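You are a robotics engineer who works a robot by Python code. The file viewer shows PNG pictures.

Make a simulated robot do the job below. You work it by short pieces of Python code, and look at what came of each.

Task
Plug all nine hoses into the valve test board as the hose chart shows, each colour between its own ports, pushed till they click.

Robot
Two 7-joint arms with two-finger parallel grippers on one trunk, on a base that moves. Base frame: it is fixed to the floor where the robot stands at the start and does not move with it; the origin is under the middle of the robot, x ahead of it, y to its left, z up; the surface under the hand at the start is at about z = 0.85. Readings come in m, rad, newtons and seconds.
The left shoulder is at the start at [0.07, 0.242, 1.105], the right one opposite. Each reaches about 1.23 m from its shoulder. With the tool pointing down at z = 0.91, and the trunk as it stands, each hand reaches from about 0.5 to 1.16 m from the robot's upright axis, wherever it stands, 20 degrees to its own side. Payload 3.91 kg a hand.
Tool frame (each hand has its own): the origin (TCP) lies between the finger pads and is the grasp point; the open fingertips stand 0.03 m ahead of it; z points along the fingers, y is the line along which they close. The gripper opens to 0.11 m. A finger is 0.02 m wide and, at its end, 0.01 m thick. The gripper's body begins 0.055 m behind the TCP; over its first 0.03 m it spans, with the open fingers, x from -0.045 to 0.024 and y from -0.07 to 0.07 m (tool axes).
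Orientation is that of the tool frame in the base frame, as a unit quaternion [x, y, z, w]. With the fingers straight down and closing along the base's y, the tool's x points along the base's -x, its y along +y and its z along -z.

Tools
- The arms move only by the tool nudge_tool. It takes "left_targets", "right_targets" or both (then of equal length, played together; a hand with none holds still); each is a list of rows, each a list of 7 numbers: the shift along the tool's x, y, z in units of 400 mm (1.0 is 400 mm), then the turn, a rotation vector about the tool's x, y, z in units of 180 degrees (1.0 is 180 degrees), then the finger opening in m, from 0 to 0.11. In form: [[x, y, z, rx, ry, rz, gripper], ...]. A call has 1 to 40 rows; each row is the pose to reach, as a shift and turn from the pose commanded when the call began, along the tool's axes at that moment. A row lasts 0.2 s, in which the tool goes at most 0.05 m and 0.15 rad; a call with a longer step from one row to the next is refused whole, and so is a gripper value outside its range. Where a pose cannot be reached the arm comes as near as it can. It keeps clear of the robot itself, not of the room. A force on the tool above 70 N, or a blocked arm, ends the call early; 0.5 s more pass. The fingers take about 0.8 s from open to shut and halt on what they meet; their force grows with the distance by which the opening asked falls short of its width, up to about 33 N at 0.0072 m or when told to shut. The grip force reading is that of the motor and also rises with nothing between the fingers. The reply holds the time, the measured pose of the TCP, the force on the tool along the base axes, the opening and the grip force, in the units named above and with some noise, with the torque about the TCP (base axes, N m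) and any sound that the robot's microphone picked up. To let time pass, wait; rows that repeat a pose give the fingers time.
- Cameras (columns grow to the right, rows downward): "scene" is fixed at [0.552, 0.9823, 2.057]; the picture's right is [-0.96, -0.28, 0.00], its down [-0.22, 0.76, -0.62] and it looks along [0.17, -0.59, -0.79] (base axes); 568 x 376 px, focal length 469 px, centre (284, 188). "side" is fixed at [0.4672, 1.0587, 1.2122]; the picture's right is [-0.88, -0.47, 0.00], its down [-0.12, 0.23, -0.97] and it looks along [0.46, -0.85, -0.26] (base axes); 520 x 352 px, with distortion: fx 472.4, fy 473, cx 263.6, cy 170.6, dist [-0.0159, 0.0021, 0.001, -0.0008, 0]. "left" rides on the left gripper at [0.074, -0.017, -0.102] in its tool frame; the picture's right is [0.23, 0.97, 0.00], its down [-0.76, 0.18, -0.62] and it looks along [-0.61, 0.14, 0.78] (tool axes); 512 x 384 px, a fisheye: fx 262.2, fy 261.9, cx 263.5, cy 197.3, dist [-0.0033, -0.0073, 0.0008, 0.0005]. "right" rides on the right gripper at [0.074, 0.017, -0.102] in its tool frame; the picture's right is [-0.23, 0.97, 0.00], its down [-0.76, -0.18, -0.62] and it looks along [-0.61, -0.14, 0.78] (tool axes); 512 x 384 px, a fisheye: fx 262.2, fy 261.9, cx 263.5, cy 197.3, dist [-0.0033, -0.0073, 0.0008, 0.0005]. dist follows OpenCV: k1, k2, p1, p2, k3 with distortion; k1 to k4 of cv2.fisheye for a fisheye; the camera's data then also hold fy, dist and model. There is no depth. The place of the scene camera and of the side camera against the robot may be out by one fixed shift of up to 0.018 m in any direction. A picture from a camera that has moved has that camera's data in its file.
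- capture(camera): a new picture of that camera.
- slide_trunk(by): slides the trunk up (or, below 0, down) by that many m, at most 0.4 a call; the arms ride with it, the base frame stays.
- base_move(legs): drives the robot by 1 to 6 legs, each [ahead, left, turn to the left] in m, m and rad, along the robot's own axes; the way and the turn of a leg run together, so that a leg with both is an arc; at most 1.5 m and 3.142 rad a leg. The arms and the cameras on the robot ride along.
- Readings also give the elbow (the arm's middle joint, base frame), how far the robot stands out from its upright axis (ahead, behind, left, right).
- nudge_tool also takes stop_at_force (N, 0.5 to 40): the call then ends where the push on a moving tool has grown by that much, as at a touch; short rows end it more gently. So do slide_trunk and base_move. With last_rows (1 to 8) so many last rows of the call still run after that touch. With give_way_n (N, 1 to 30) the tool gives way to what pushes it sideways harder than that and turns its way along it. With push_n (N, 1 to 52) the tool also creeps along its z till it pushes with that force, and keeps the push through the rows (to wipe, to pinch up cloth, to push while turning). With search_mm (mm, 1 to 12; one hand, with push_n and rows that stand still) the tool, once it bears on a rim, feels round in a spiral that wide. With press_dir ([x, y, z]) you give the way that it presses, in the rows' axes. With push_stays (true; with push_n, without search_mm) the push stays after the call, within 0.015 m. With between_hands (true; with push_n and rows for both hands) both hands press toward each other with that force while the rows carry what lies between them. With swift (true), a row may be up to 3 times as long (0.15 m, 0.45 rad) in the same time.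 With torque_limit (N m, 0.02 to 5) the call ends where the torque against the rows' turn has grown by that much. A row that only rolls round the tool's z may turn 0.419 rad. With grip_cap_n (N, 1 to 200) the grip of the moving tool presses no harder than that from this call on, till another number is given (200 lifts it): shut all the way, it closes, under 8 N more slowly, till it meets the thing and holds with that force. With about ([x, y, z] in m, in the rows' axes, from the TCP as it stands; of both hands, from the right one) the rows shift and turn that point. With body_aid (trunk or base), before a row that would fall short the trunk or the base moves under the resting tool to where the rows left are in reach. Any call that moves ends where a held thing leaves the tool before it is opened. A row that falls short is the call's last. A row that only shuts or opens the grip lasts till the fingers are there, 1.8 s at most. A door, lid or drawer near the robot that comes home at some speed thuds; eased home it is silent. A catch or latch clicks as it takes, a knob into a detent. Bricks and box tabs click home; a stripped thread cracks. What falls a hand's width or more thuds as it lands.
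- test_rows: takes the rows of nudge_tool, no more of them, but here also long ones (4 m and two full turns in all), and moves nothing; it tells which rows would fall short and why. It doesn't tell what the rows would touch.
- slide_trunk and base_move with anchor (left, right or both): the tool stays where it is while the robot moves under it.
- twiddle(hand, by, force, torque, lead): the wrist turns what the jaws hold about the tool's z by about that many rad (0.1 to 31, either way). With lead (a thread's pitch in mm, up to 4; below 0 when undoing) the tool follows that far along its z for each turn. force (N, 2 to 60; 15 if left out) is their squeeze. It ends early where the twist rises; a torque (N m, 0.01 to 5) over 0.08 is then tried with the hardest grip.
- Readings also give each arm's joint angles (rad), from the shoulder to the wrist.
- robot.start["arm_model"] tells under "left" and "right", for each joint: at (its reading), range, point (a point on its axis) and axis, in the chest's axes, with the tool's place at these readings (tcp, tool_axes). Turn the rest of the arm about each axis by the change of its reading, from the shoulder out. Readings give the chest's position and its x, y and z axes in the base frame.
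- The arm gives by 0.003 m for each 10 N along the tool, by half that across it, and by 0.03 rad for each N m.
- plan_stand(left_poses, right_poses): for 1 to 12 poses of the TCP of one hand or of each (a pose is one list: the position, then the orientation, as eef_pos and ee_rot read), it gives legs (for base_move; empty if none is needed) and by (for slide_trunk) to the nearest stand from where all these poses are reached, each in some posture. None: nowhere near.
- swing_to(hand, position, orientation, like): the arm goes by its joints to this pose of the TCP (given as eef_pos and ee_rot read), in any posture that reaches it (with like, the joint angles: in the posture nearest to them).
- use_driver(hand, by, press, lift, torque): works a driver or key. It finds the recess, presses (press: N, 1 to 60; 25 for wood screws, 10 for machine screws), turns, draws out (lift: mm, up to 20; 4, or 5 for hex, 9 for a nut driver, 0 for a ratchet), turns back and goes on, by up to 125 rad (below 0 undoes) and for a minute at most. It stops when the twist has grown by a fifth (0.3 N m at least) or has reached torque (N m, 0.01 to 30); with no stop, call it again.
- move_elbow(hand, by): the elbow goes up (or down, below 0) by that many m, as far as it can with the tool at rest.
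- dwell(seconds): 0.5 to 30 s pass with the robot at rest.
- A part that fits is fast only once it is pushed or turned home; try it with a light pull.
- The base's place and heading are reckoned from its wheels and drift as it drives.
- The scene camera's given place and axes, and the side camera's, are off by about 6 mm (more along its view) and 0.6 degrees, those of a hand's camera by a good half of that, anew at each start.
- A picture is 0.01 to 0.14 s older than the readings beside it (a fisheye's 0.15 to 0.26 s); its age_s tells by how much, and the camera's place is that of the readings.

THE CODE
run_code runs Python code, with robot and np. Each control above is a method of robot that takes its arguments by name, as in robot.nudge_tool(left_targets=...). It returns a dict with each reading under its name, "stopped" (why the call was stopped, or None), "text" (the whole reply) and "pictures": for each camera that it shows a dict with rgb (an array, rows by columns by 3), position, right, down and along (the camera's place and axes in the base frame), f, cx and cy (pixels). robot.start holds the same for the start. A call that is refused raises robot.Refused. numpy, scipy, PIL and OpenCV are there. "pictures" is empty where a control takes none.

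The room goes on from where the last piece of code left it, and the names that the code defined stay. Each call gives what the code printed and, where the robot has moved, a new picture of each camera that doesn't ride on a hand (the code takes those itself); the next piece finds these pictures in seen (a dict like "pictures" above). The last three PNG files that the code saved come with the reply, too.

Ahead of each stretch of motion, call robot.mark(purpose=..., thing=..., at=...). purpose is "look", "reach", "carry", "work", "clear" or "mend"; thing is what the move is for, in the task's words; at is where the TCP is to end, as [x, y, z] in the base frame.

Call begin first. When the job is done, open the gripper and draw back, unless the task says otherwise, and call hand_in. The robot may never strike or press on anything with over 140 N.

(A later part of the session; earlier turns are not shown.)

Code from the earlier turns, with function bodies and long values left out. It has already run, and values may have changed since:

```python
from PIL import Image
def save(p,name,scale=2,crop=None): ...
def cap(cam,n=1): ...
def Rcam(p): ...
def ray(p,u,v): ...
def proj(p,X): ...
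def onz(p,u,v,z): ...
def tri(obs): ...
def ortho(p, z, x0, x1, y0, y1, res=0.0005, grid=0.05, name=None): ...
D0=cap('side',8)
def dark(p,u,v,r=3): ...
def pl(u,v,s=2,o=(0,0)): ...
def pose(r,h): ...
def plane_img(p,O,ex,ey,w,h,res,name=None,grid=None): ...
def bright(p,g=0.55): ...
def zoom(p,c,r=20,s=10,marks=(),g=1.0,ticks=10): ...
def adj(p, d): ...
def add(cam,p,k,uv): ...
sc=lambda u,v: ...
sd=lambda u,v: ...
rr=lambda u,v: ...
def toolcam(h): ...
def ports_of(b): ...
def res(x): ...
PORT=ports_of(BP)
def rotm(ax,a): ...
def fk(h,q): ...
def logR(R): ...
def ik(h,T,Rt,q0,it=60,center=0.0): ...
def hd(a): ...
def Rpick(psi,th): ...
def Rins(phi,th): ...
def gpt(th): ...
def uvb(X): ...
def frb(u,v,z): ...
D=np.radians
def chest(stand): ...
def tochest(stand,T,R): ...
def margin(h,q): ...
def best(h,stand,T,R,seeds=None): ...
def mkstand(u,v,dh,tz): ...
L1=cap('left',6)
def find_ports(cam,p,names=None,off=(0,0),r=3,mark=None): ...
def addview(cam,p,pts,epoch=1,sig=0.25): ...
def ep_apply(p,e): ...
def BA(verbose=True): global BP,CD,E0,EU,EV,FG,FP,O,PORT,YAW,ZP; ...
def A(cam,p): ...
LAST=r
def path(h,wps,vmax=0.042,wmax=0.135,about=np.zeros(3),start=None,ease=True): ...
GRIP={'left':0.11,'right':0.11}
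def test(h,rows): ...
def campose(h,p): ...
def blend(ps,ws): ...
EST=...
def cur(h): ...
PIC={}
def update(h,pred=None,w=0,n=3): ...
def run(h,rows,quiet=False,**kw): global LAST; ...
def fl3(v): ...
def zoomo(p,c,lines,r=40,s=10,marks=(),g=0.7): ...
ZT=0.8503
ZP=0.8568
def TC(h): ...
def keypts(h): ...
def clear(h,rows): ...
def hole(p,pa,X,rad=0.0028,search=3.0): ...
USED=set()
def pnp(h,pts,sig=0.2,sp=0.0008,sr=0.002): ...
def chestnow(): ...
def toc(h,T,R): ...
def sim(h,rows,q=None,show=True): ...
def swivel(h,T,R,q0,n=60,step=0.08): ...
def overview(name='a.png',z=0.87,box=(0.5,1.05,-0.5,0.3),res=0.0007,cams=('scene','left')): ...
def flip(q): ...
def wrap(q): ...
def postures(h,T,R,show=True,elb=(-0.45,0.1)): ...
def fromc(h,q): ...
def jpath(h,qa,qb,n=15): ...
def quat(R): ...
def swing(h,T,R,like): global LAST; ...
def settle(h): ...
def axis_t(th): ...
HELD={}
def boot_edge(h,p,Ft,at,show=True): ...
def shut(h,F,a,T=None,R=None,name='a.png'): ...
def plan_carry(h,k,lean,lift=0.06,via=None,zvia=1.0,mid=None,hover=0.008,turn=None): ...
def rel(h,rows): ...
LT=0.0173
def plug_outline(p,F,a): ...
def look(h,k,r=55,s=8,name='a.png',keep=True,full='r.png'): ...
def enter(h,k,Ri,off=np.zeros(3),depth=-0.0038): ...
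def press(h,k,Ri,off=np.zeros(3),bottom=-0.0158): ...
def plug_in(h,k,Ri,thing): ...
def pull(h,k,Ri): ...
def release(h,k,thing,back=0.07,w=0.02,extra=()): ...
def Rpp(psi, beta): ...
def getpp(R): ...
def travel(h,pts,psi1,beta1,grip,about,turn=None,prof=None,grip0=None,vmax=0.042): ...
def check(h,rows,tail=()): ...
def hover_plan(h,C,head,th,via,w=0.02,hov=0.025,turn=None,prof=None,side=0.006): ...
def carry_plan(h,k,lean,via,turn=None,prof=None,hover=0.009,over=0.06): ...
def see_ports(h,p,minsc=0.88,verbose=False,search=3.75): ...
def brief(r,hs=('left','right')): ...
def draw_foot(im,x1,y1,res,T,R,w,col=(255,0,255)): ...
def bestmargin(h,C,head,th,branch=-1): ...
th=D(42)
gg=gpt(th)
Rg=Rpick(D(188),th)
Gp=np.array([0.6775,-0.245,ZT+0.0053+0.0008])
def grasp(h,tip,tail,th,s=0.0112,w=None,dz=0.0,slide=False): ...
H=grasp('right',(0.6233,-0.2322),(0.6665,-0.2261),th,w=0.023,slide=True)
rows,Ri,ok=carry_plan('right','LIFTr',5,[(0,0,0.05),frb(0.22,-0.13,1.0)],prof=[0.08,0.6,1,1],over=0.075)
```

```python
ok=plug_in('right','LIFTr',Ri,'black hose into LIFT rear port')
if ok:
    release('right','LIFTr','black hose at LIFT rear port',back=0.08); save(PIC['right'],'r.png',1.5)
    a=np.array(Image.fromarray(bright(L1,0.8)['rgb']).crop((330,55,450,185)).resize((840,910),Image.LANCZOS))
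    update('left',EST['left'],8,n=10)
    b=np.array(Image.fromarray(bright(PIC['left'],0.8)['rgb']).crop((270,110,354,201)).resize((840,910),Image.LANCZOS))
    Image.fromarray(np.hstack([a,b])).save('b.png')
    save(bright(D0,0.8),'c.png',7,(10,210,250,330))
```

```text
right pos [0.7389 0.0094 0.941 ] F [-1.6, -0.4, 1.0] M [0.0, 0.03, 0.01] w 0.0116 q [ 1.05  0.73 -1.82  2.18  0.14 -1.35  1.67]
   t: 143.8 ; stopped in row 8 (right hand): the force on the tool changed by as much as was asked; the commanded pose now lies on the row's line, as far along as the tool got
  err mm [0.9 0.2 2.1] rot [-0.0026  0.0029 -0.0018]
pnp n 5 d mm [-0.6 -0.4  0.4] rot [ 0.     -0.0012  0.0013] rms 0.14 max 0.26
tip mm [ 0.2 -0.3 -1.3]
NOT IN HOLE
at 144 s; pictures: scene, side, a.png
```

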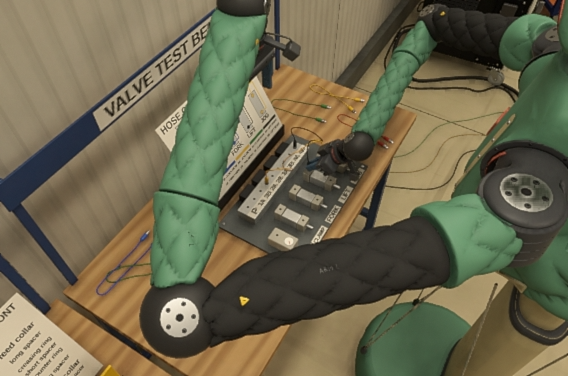

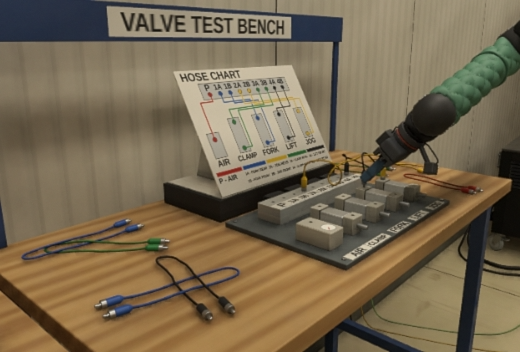

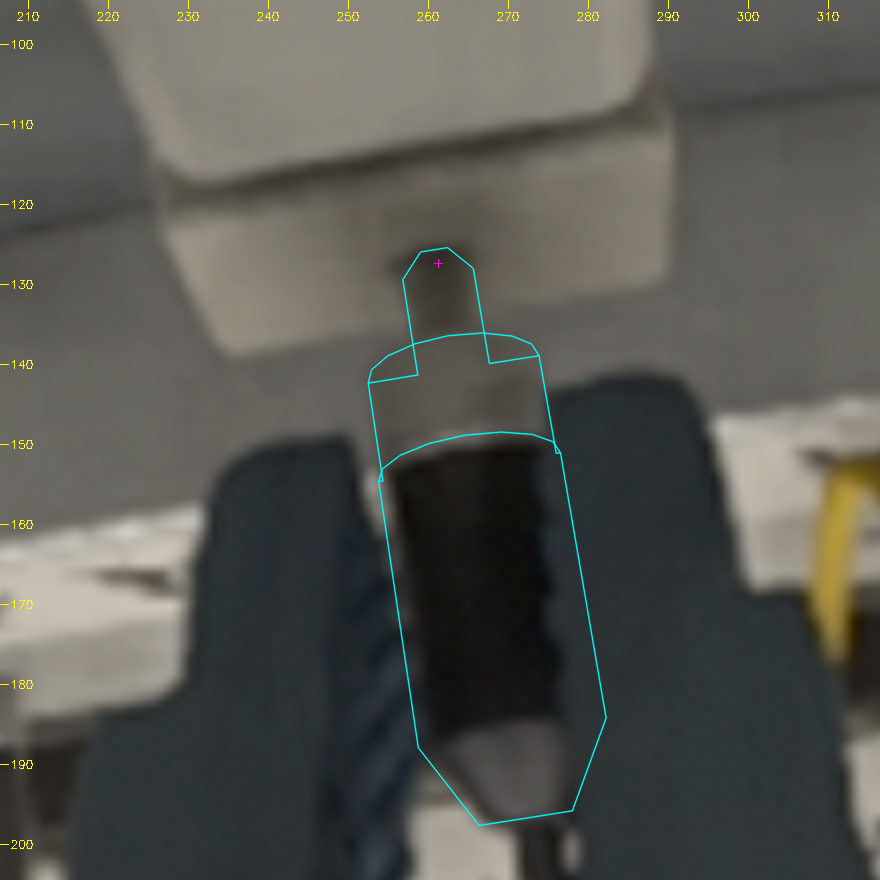

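```python
def creep(h,k,Ri,sh=None,depth=-0.006,f=9):
    H=HELD[h]; X=PORT[k]; T,R=cur(h); p=T+R@H['tip']; F=np.array(LAST[h+'_ft_force'])
    if sh is None: sh=np.r_[F[:2]/max(np.linalg.norm(F[:2]),1.5)*0.0008,0]
    z0=p[2]-X[2]; Xp=np.array([p[0],p[1],X[2]])+sh
    run(h,[(Xp+[0,0,z]-Ri@H['tip'],Ri,0) for z in np.r_[z0,np.arange(z0-0.001,depth-0.0005,-0.001)]],stop_at_force=f)
    T,R=look(h,k,full=None); return (T+R@H['tip']-X)[2]<-0.0026
def finish(h,k,Ri):
    if not press(h,k,Ri): print('NO SNAP'); return False
    if not pull(h,k,Ri): print('PULL WEAK'); return False
    USED.add(k); print('HOLDS',k); return True
def plug_in(h,k,Ri,thing):
    robot.mark(purpose='work',thing=thing,at=fl3(PORT[k]-[0,0,0.009]-Ri@HELD[h]['tip']))
    if not enter(h,k,Ri):
        T,R=cur(h); z=(T+R@HELD[h]['tip']-PORT[k])[2]
        if z>-0.0006 or (z>-0.0026 and not creep(h,k,Ri)): print('NOT IN HOLE'); return False
    return finish(h,k,Ri)
ok=creep('right','LIFTr',Ri) and finish('right','LIFTr',Ri)
if ok:
    release('right','LIFTr','black hose at LIFT rear port',back=0.08)
    a=np.array(Image.fromarray(bright(L1,0.8)['rgb']).crop((330,55,450,185)).resize((840,910),Image.LANCZOS))
    update('left',EST['left'],8,n=10)
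    b=np.array(Image.fromarray(bright(PIC['left'],0.8)['rgb']).crop((270,110,354,201)).resize((840,910),Image.LANCZOS))
    Image.fromarray(np.hstack([a,b])).save('b.png')
    save(bright(D0,0.8),'c.png',7,(10,210,250,330)); overview('d.png',z=0.9,box=(0.58,0.98,-0.4,0.33),res=0.0006)
```

```text
right pos [0.7379 0.009  0.938 ] F [-2.6, -0.4, 7.6] M [-0.05, -0.07, -0.04] w 0.0116 q [ 1.04  0.74 -1.82  2.18  0.13 -1.35  1.67]
   t: 145.3
  err mm [0.6 0.1 1.5] rot [ 0.0031 -0.0035 -0.0023]
pnp n 6 d mm [0.6 0.3 2. ] rot [ 0.0023 -0.0026 -0.0013] rms 0.13 max 0.37
tip mm [ 0.4  0.  -3.7]
right pos [0.7382 0.0094 0.9319] F [-2.0, -2.5, 25.9] M [-0.16, -0.55, -0.04] w 0.0117 q [ 1.03  0.73 -1.82  2.17  0.09 -1.34  1.67]
   t: 147.1 ; heard: snap
  err mm [-0.1  0.8  4.8] rot [-0.0033 -0.0228  0.0025]
pnp n 6 d mm [-0.2 -0.7  0.5] rot [-0.     -0.0032  0.0007] rms 0.21 max 0.60
tip mm [ 0.7 -0.  -9.9]
right pos [0.7383 0.0084 0.9322] F [-0.6, 1.9, -8.9] M [0.17, 0.2, 0.05] w 0.0116 q [ 1.04  0.74 -1.82  2.17  0.14 -1.33  1.66]
   t: 148.1
  err mm [ 0.5 -0.4 -6.8] rot [0.0039 0.011  0.0064]
pnp n 6 d mm [-0.1  0.1  0.3] rot [ 0.0007 -0.0026 -0.    ] rms 0.12 max 0.28
tip mm [ -0.2  -0.  -10.2]
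HOLDS LIFTr
right pos [0.6871 0.0172 0.9935] F [-0.1, 0.3, 0.0] M [0.0, -0.03, 0.0] w 0.0196 q [ 1.07  0.77 -1.82  2.35  0.14 -1.47  1.67]
   t: 149.8
  err mm [1.  0.6 1.4] rot [-0.0063 -0.0086  0.0002]
pnp n 11 d mm [-0.6  0.4  0.8] rot [-0.0005 -0.0045  0.0027] rms 0.09 max 0.21
at 150 s; pictures: scene, side, b.png, c.png, d.png
```

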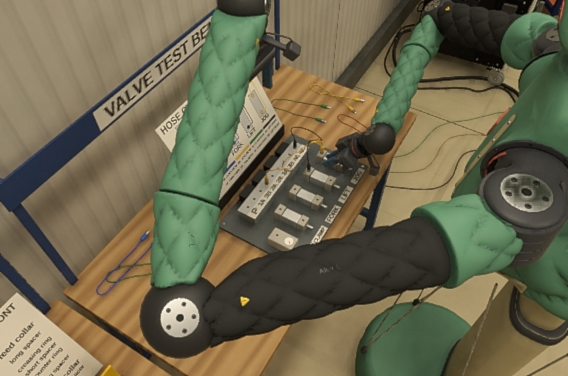

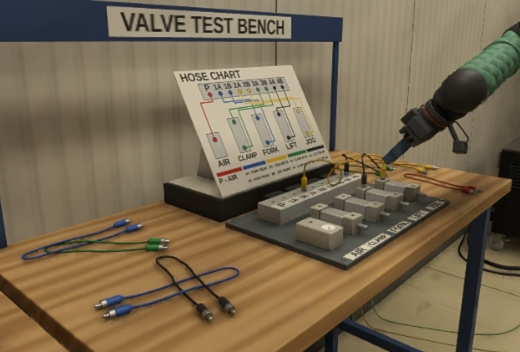

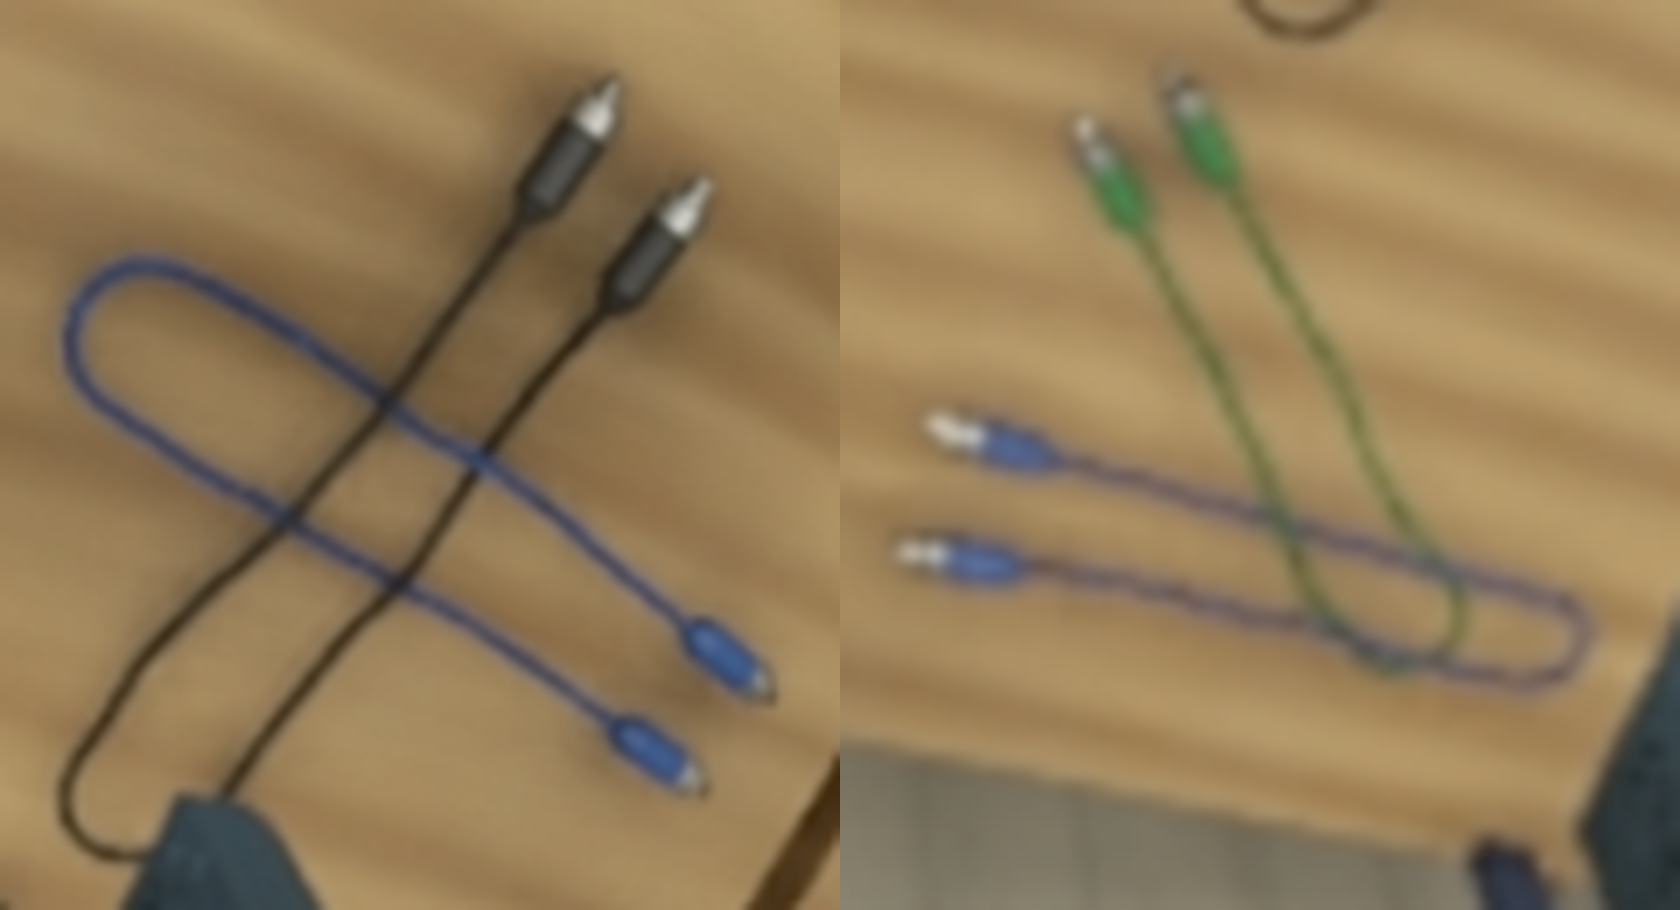

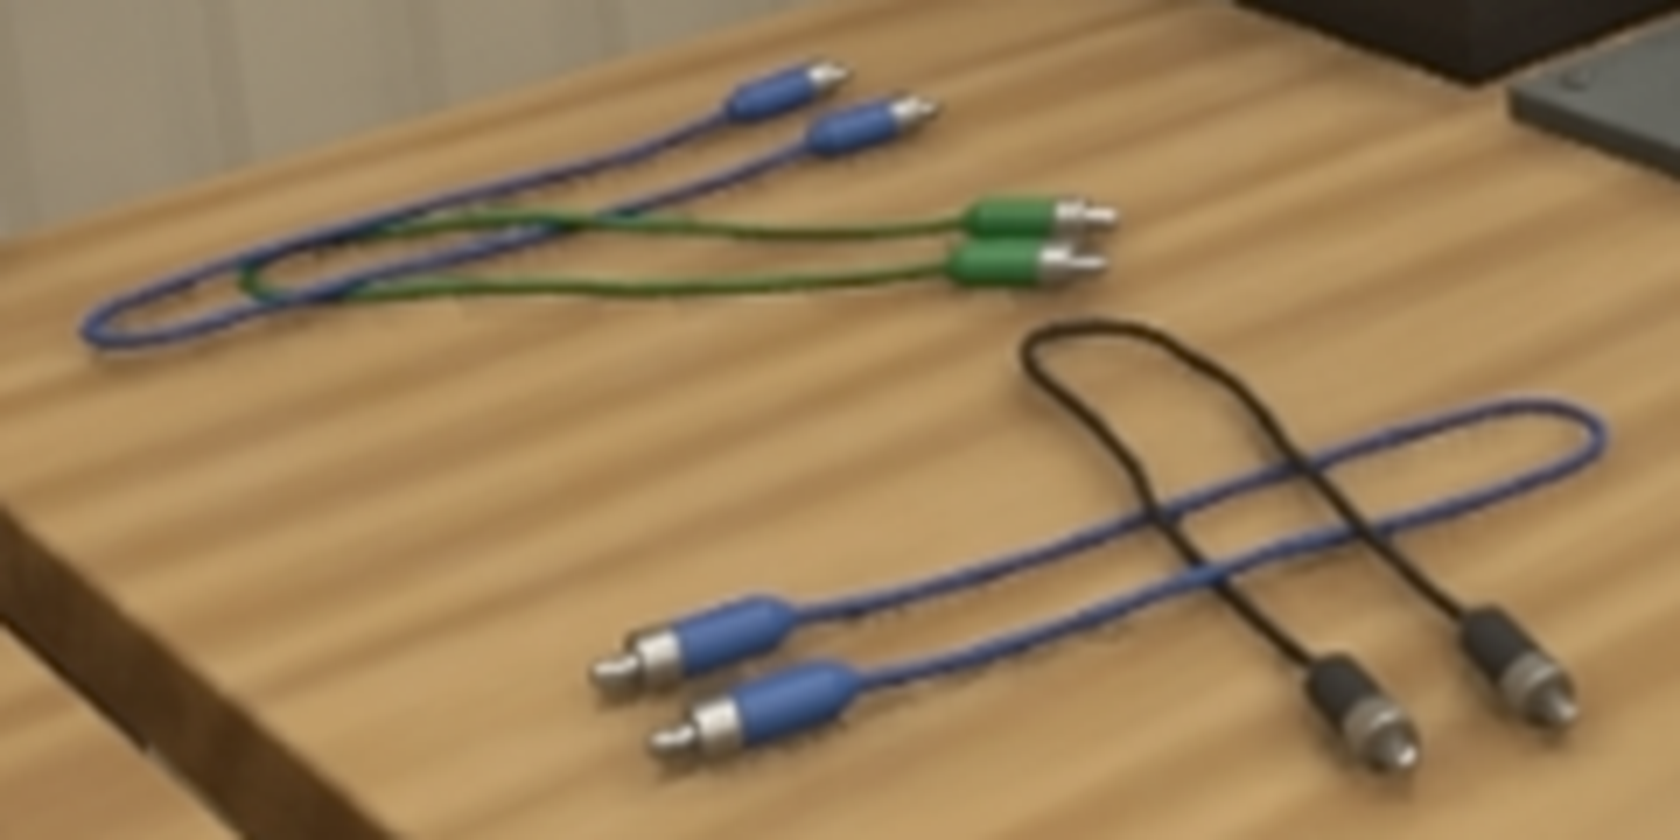

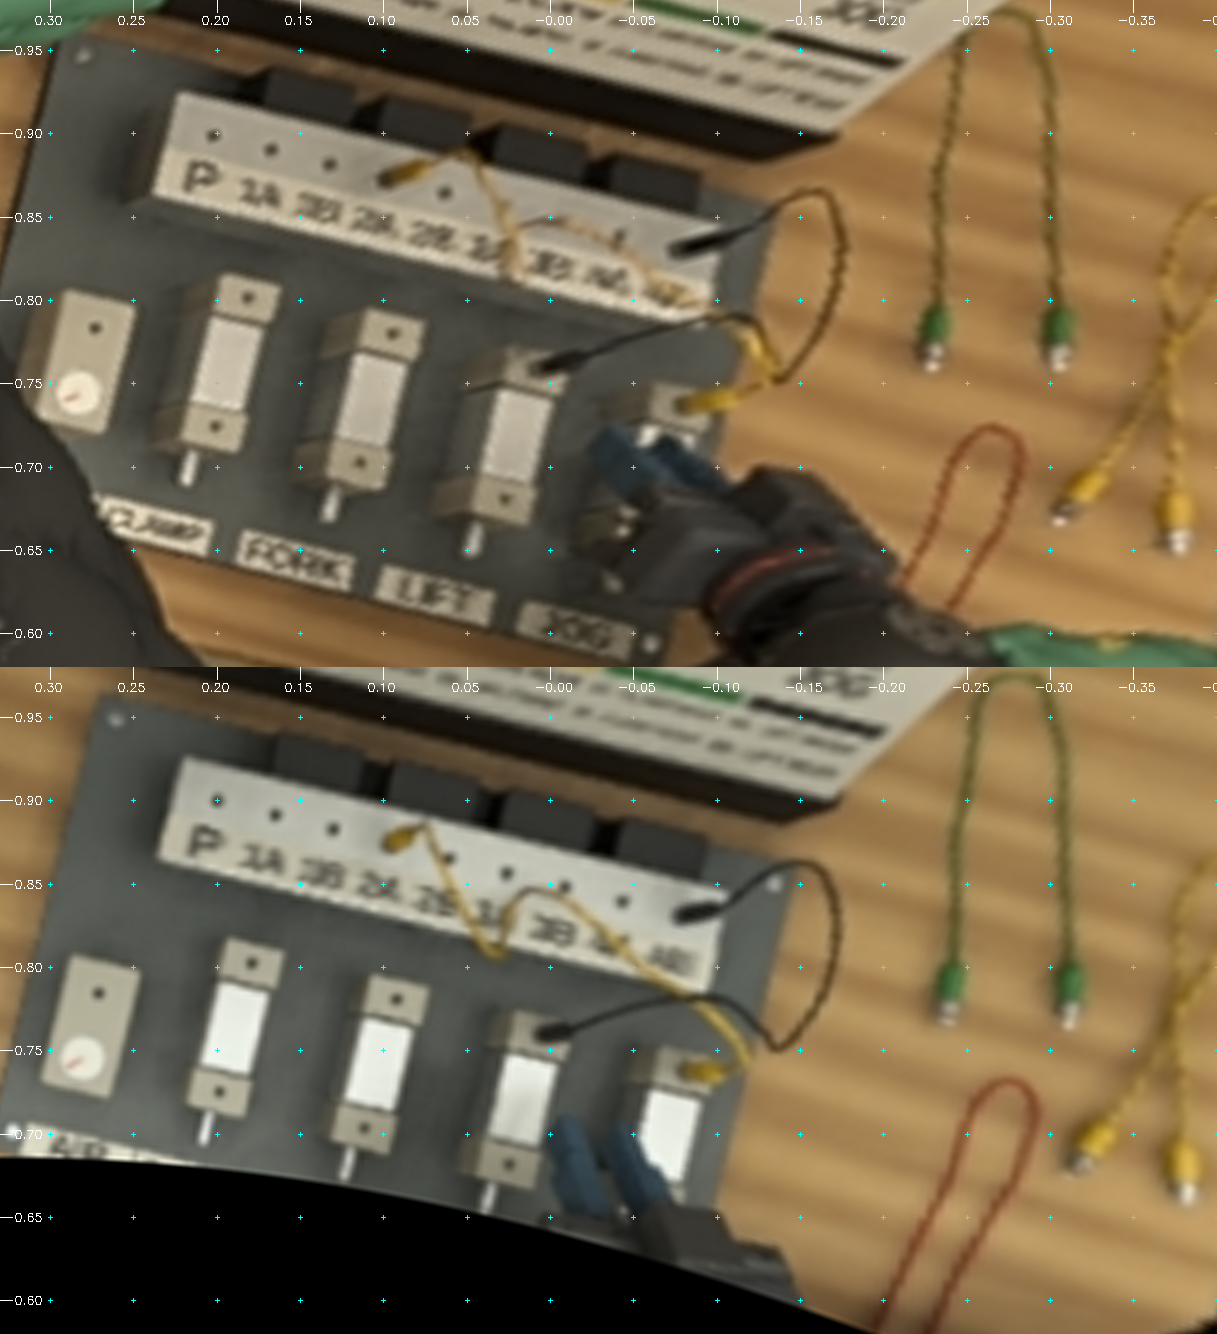

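```python
th=D(42); gg=gpt(th); T,R=cur('right'); p0=T+R@gg
def go_hover(h,C,head,th,via,thing,w=0.02,hov=0.022,turn=None,prof=None,pre=(),r=0.055):
    rows,ok,at_=hover_plan(h,C,head,th,via,w=w,hov=hov,turn=turn,prof=prof)
    if not ok: return False
    robot.mark(purpose='reach',thing=thing,at=fl3(at_)); run(h,list(pre)+rows); settle(h); show_plug(h,C,r); return True
def show_plug(h,C,r=0.055,z=None):
    c=np.round(C[:2],2); ortho(A(h,PIC[h]),z or ZP,c[0]-r,c[0]+r,c[1]-r,c[1]+r,res=0.000125,grid=0.01,name='a.png'); save(PIC[h],'r.png',1.5)
go_hover('right',np.array([0.679,-0.4255]),182,th,[p0+[-0.02,-0.01,0.04],np.array([0.66,-0.25,1.0])],'second yellow hose plug')
```

```text
yaw 10 pitch -90
sim end [ 1.24  0.89 -1.92  1.32  1.66 -1.75  0.18] min margin 0.09 j4 row 1 maxerr 0.0001
clear body/fingers/chart [0.0543 0.0234 0.2424] [15 15  0] 16
17 rows: every row is in reach
right pos [ 0.6892 -0.4244  0.9048] F [0.3, 0.5, 0.8] M [-0.02, 0.03, -0.02] w 0.0196 q [ 1.25  0.92 -1.88  1.38  1.65 -1.79  0.21]
   t: 154.0
  err mm [-4.5  0.2  2.8] rot [ 0.0031  0.0007 -0.0052]
{}
at 154 s; pictures: scene, side, a.png, r.png
```

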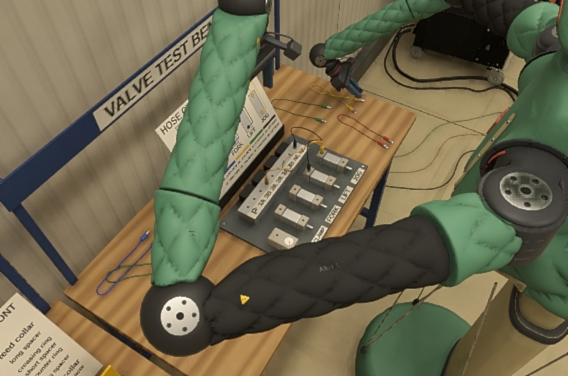

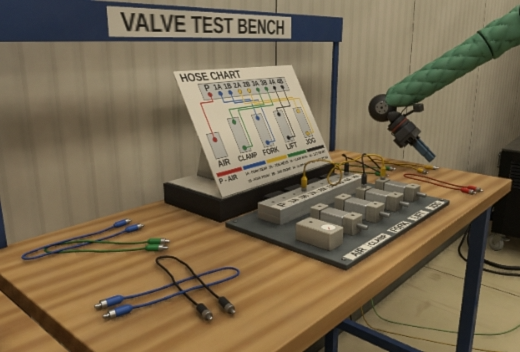

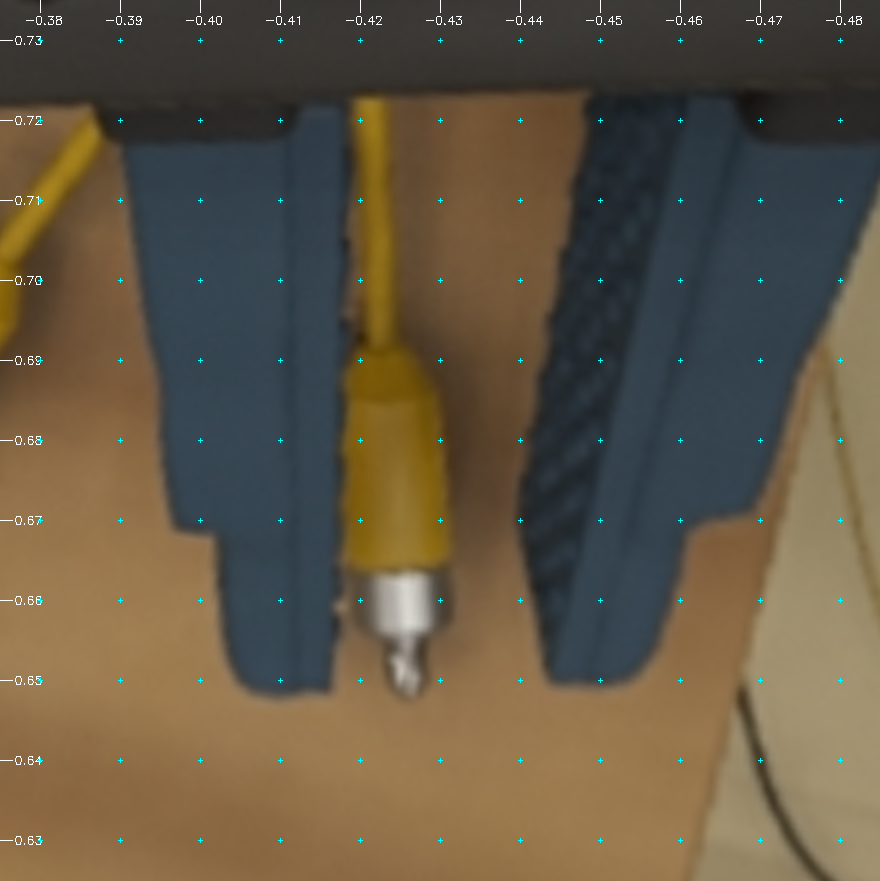

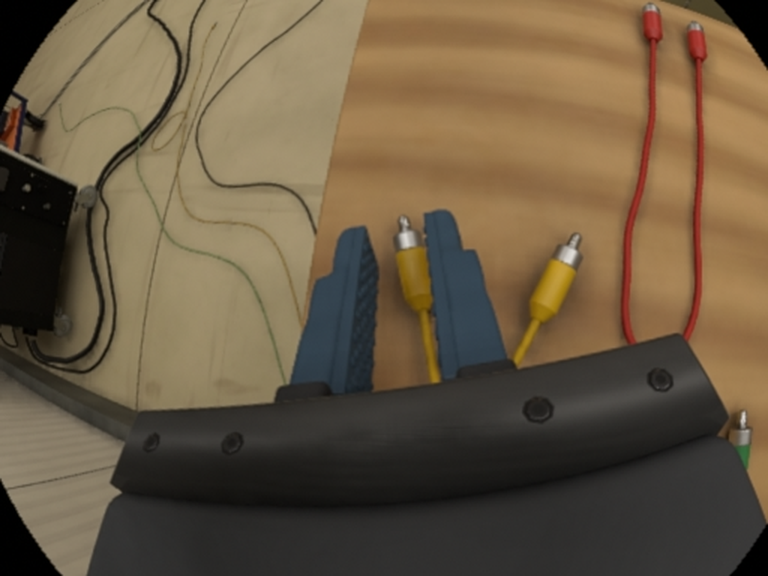

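```python
H=grasp('right',(0.6476,-0.4260),(0.6912,-0.4229),th)
if H:
    rows,Ri,ok=carry_plan('right','JOGf',30,[(0.005,0,0.05),np.array([0.74,-0.39,1.05]),np.array([0.70,-0.25,1.10])],prof=[0.05,0.4,0.85,1,1],over=0.07)
```

```text
len 0.043710067490224803 head -175.93306155009307
right pos [ 0.6919 -0.423   0.8781] F [0.1, -0.5, 0.6] M [-0.03, 0.01, -0.01] w 0.0196 q [ 1.22  0.89 -1.89  1.35  1.62 -1.77  0.18]
   t: 155.3
  err mm [ 0.2 -0.5 -0.8] rot [-0.0012  0.001  -0.0018]
{}
left to go mm [-0.   0.2  0.3]
right pos [ 0.692  -0.4225  0.8781] F [-0.8, 0.8, 3.4] M [0.02, 0.05, -0.02] w 0.0111 q [ 1.22  0.89 -1.89  1.34  1.62 -1.77  0.18]
   t: 155.8
  err mm [ 0.7  0.4 -0.1] rot [ 0.0013  0.0012 -0.0016]
{}
ds 0.0003 axis over low corner 0.0065 edge ahead of low corner 0.0118
yaw 12 pitch 90
sim end [ 0.9   1.07 -1.77  2.3   0.03 -0.87  1.26] min margin 0.04 j4 row 15 maxerr 0.0001
clear body/fingers/chart [0.0541 0.0207 0.2254] [ 0  0 19] 20
23 rows: every row is in reach
at 156 s; pictures: scene, side, b.png, a.png
```

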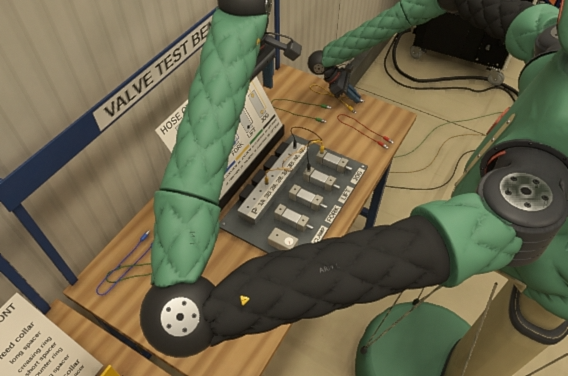

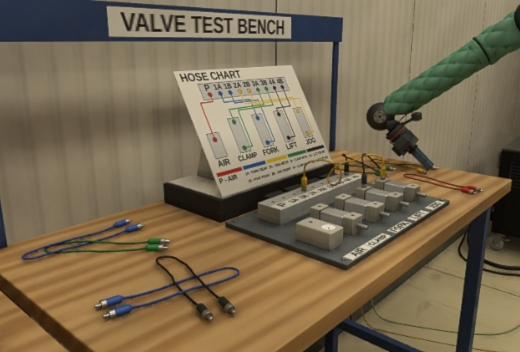

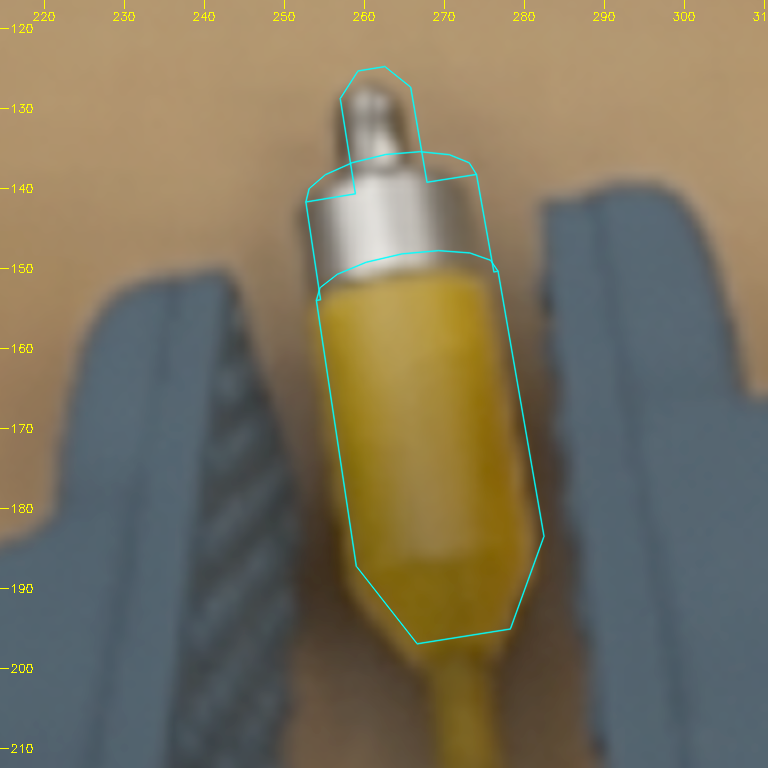

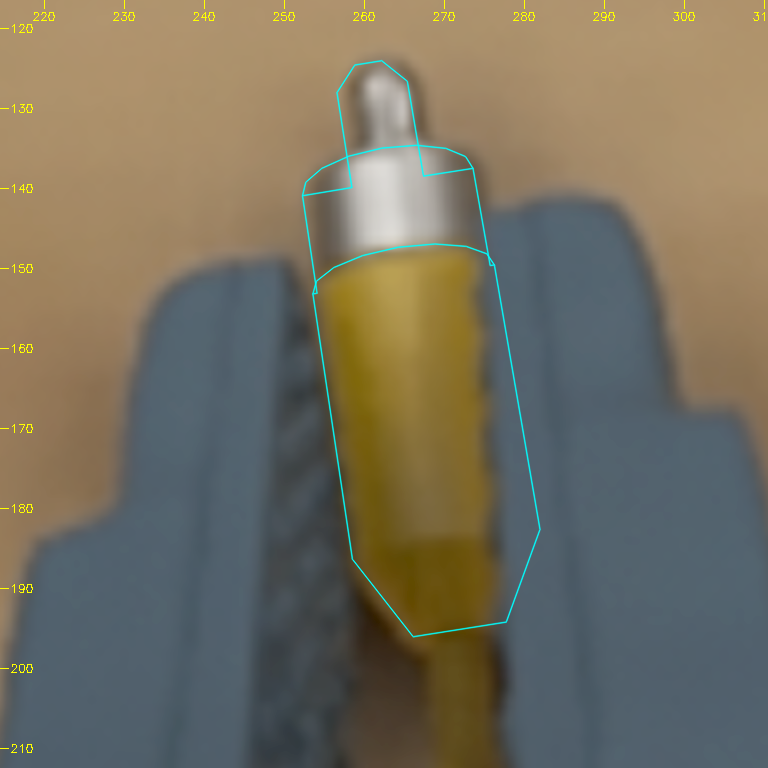

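```python
robot.mark(purpose='carry',thing='yellow hose to JOG front port',at=fl3(PORT['JOGf']-Ri@H['tip']))
run('right',rows); _=look('right','JOGf'); overview('b.png',z=ZP,box=(0.5,1.0,-0.55,0.1),res=0.0007)
```

```text
right pos [ 0.6402 -0.0684  0.951 ] F [-0.1, 0.1, -0.1] M [-0.01, 0.0, 0.02] w 0.0116 q [ 0.92  1.09 -1.74  2.34  0.08 -0.89  1.22]
   t: 160.8
  err mm [ 0.6 -0.4 -1.5] rot [-0.0014  0.0021  0.0021]
pnp n 4 d mm [ 0.5  0.4 -0.3] rot [ 0.001  -0.0003 -0.0002] rms 0.14 max 0.28
tip mm [0.8 0.1 7.6]
at 161 s; pictures: scene, side, a.png, r.png, b.png
```

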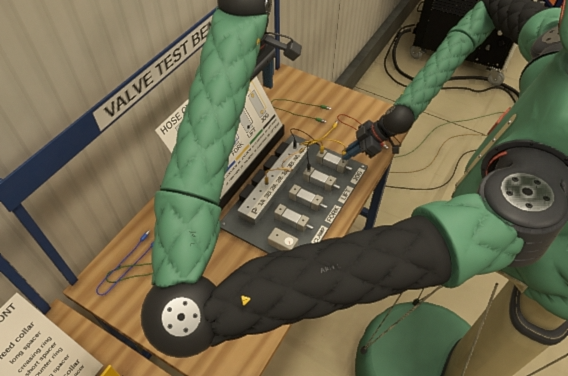

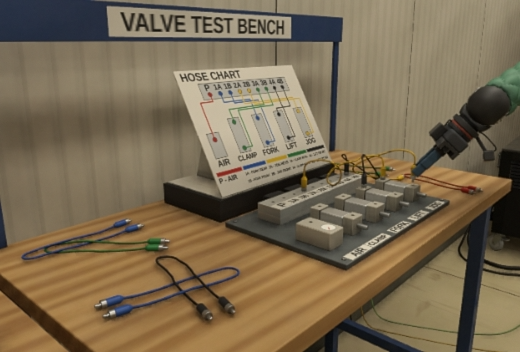

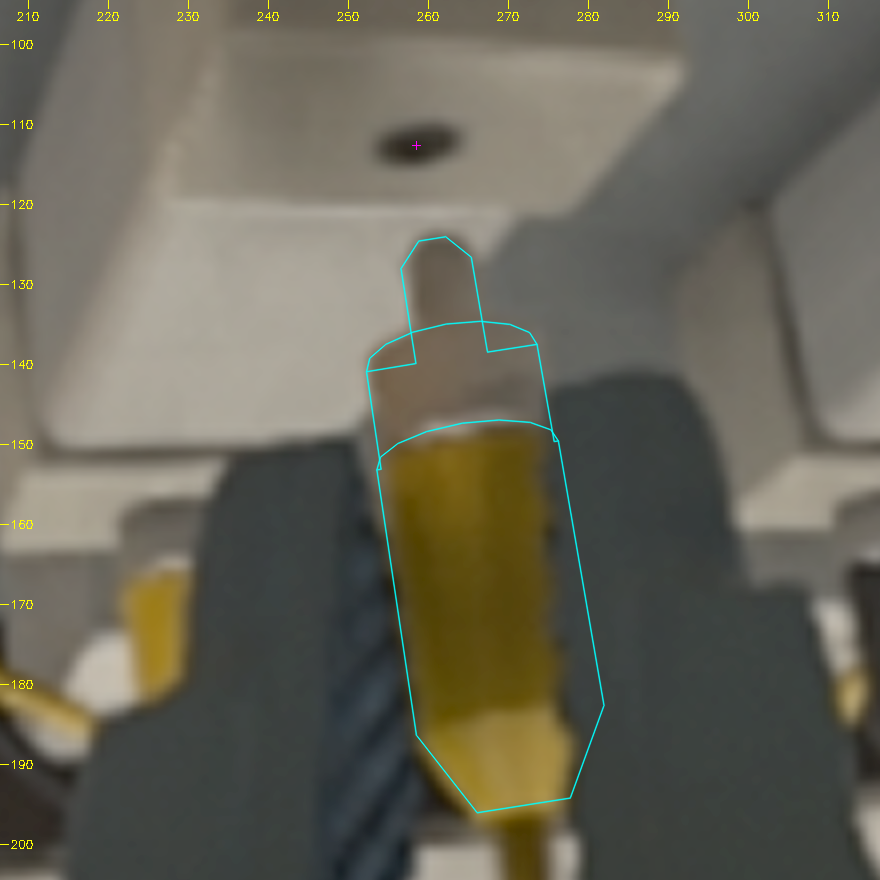

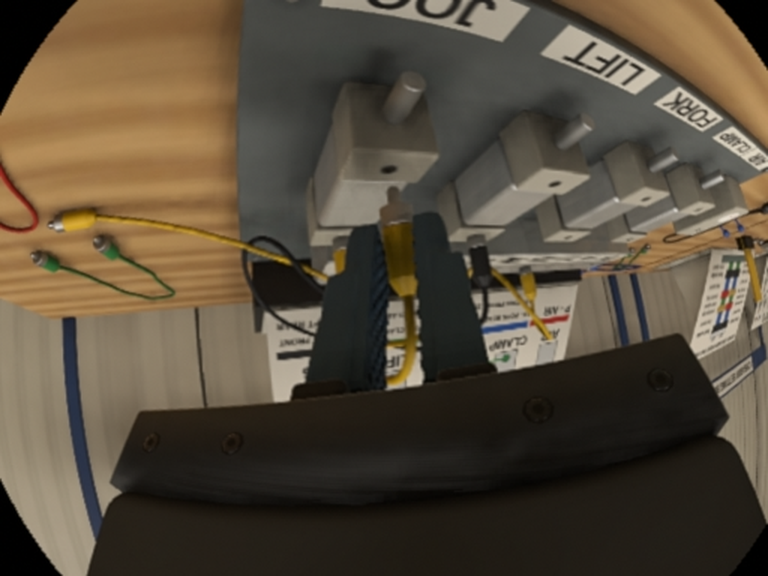

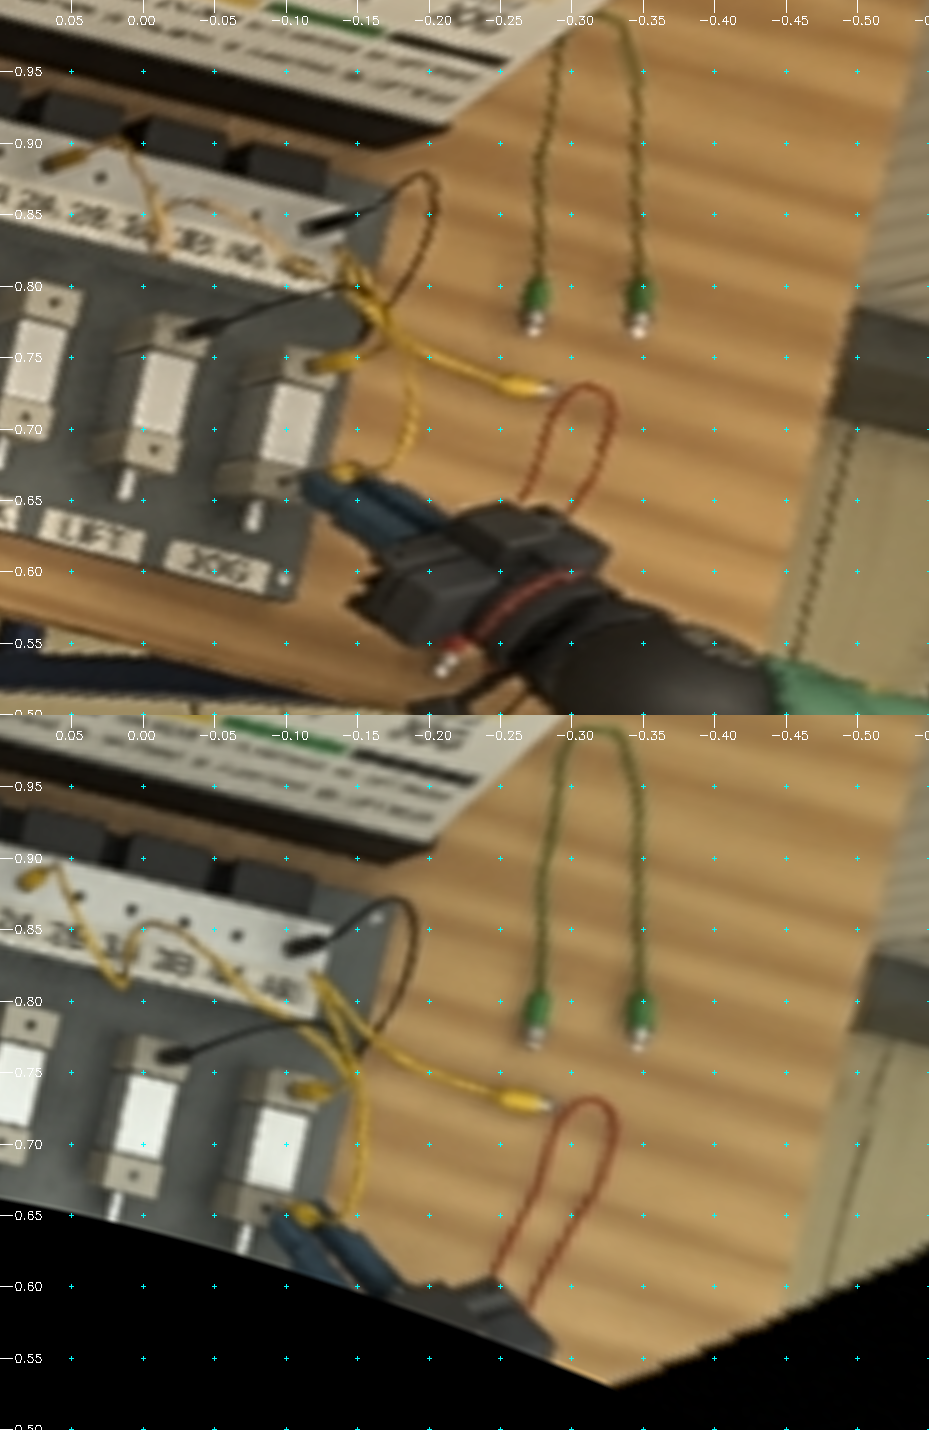

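```python
ok=plug_in('right','JOGf',Ri,'yellow hose into JOG front port')
if ok:
    release('right','JOGf','yellow hose at JOG front port',back=0.05); overview('b.png',z=ZP,box=(0.6,0.9,-0.4,0.0),res=0.0004); save(PIC['right'],'r.png',1.5)
    R_=Rpick(D(-98),D(42)); _=postures('right',np.array([0.731,-0.265,ZP])-R_@gpt(D(42)),R_,elb=(-0.6,0.1))
```

```text
right pos [ 0.6404 -0.0689  0.9411] F [0.2, -1.1, 4.3] M [-0.02, -0.15, -0.03] w 0.0115 q [ 0.9   1.09 -1.74  2.32  0.06 -0.88  1.23]
   t: 162.7
  err mm [ 0.4 -1.6  0.4] rot [-0.0017 -0.0027  0.0005]
{'FORKf': array([-0.5, -0.4]), 'LIFTf': array([-0.4, -0.5])}
pnp n 2 d mm [-0.2  0.1  0.5] rot [ 0.0004 -0.0001  0.0006] rms 0.04 max 0.08
tip mm [ 0.  -0.5 -3.2]
right pos [ 0.6382 -0.0671  0.9324] F [-0.3, -3.5, 21.0] M [0.01, -0.42, -0.09] w 0.0115 q [ 0.89  1.08 -1.75  2.31  0.02 -0.87  1.25]
   t: 164.6 ; heard: snap
  err mm [-1.   0.5  5.4] rot [ 0.0012 -0.0172  0.0012]
{'FORKf': array([ 0.2, -0.5]), 'LIFTf': array([ 0.2, -0.7])}
pnp n 2 d mm [ 0.3 -0.1  0.3] rot [ 0.0003 -0.0002 -0.0004] rms 0.01 max 0.02
tip mm [ 0.2 -0.2 -9.6]
right pos [ 0.64   -0.0678  0.9334] F [0.2, -1.0, -5.5] M [-0.05, 0.04, -0.01] w 0.0115 q [ 0.9   1.08 -1.75  2.31  0.05 -0.88  1.23]
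   t: 165.6
  err mm [ 0.   0.6 -4.5] rot [-0.0023  0.0055  0.001 ]
{'FORKf': array([-0.3, -1.1]), 'LIFTf': array([-0.2, -0.8])}
pnp n 2 d mm [-0.1 -0.1  0.6] rot [ 0.002  -0.0004  0.0001] rms 0.09 max 0.15
tip mm [-0.2 -0.2 -9.4]
HOLDS JOGf
right pos [ 0.61   -0.078   0.9715] F [-0.2, -0.1, 0.4] M [0.0, -0.02, -0.01] w 0.0196 q [ 0.91  1.16 -1.74  2.41  0.08 -0.9   1.21]
   t: 168.5
  err mm [ 2.  -1.6  1.2] rot [-0.0005  0.0008  0.0001]
pnp n 5 d mm [0.2 0.1 1.7] rot [ 0.0017 -0.0022  0.0021] rms 0.10 max 0.24
   [ 0.1   0.17 -0.24  1.79  2.46  1.87  1.48] [ 0.15 -0.32 -0.53] 0.13
   [ 0.78  0.78 -1.39  1.79 -2.71  2.    2.46] [ 0.36 -0.6  -0.28] 0.01
   [ 1.08  0.77 -1.79  1.79 -2.47  1.88  2.67] [ 0.42 -0.59 -0.2 ] 0.13
   [ 1.36  0.68 -2.18  1.79 -2.25  1.7   2.85] [ 0.49 -0.56 -0.11] 0.15
   [ 0.1   0.17 -0.24  1.79 -0.68 -1.87 -1.66] [ 0.15 -0.32 -0.53] 0.13
   [ 0.78  0.78 -1.39  1.79  0.43 -2.   -0.68] [ 0.36 -0.6  -0.28] 0.01
   [ 1.08  0.77 -1.79  1.79  0.67 -1.88 -0.47] [ 0.42 -0.59 -0.2 ] 0.13
   [ 1.36  0.68 -2.18  1.79  0.89 -1.7  -0.29] [ 0.49 -0.56 -0.11] 0.30
   [ 1.59  0.49 -2.55  1.79  1.11 -1.46 -0.13] [ 0.55 -0.48 -0.01] 0.02
at 168 s; pictures: scene, side, a.png, b.png, r.png
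```

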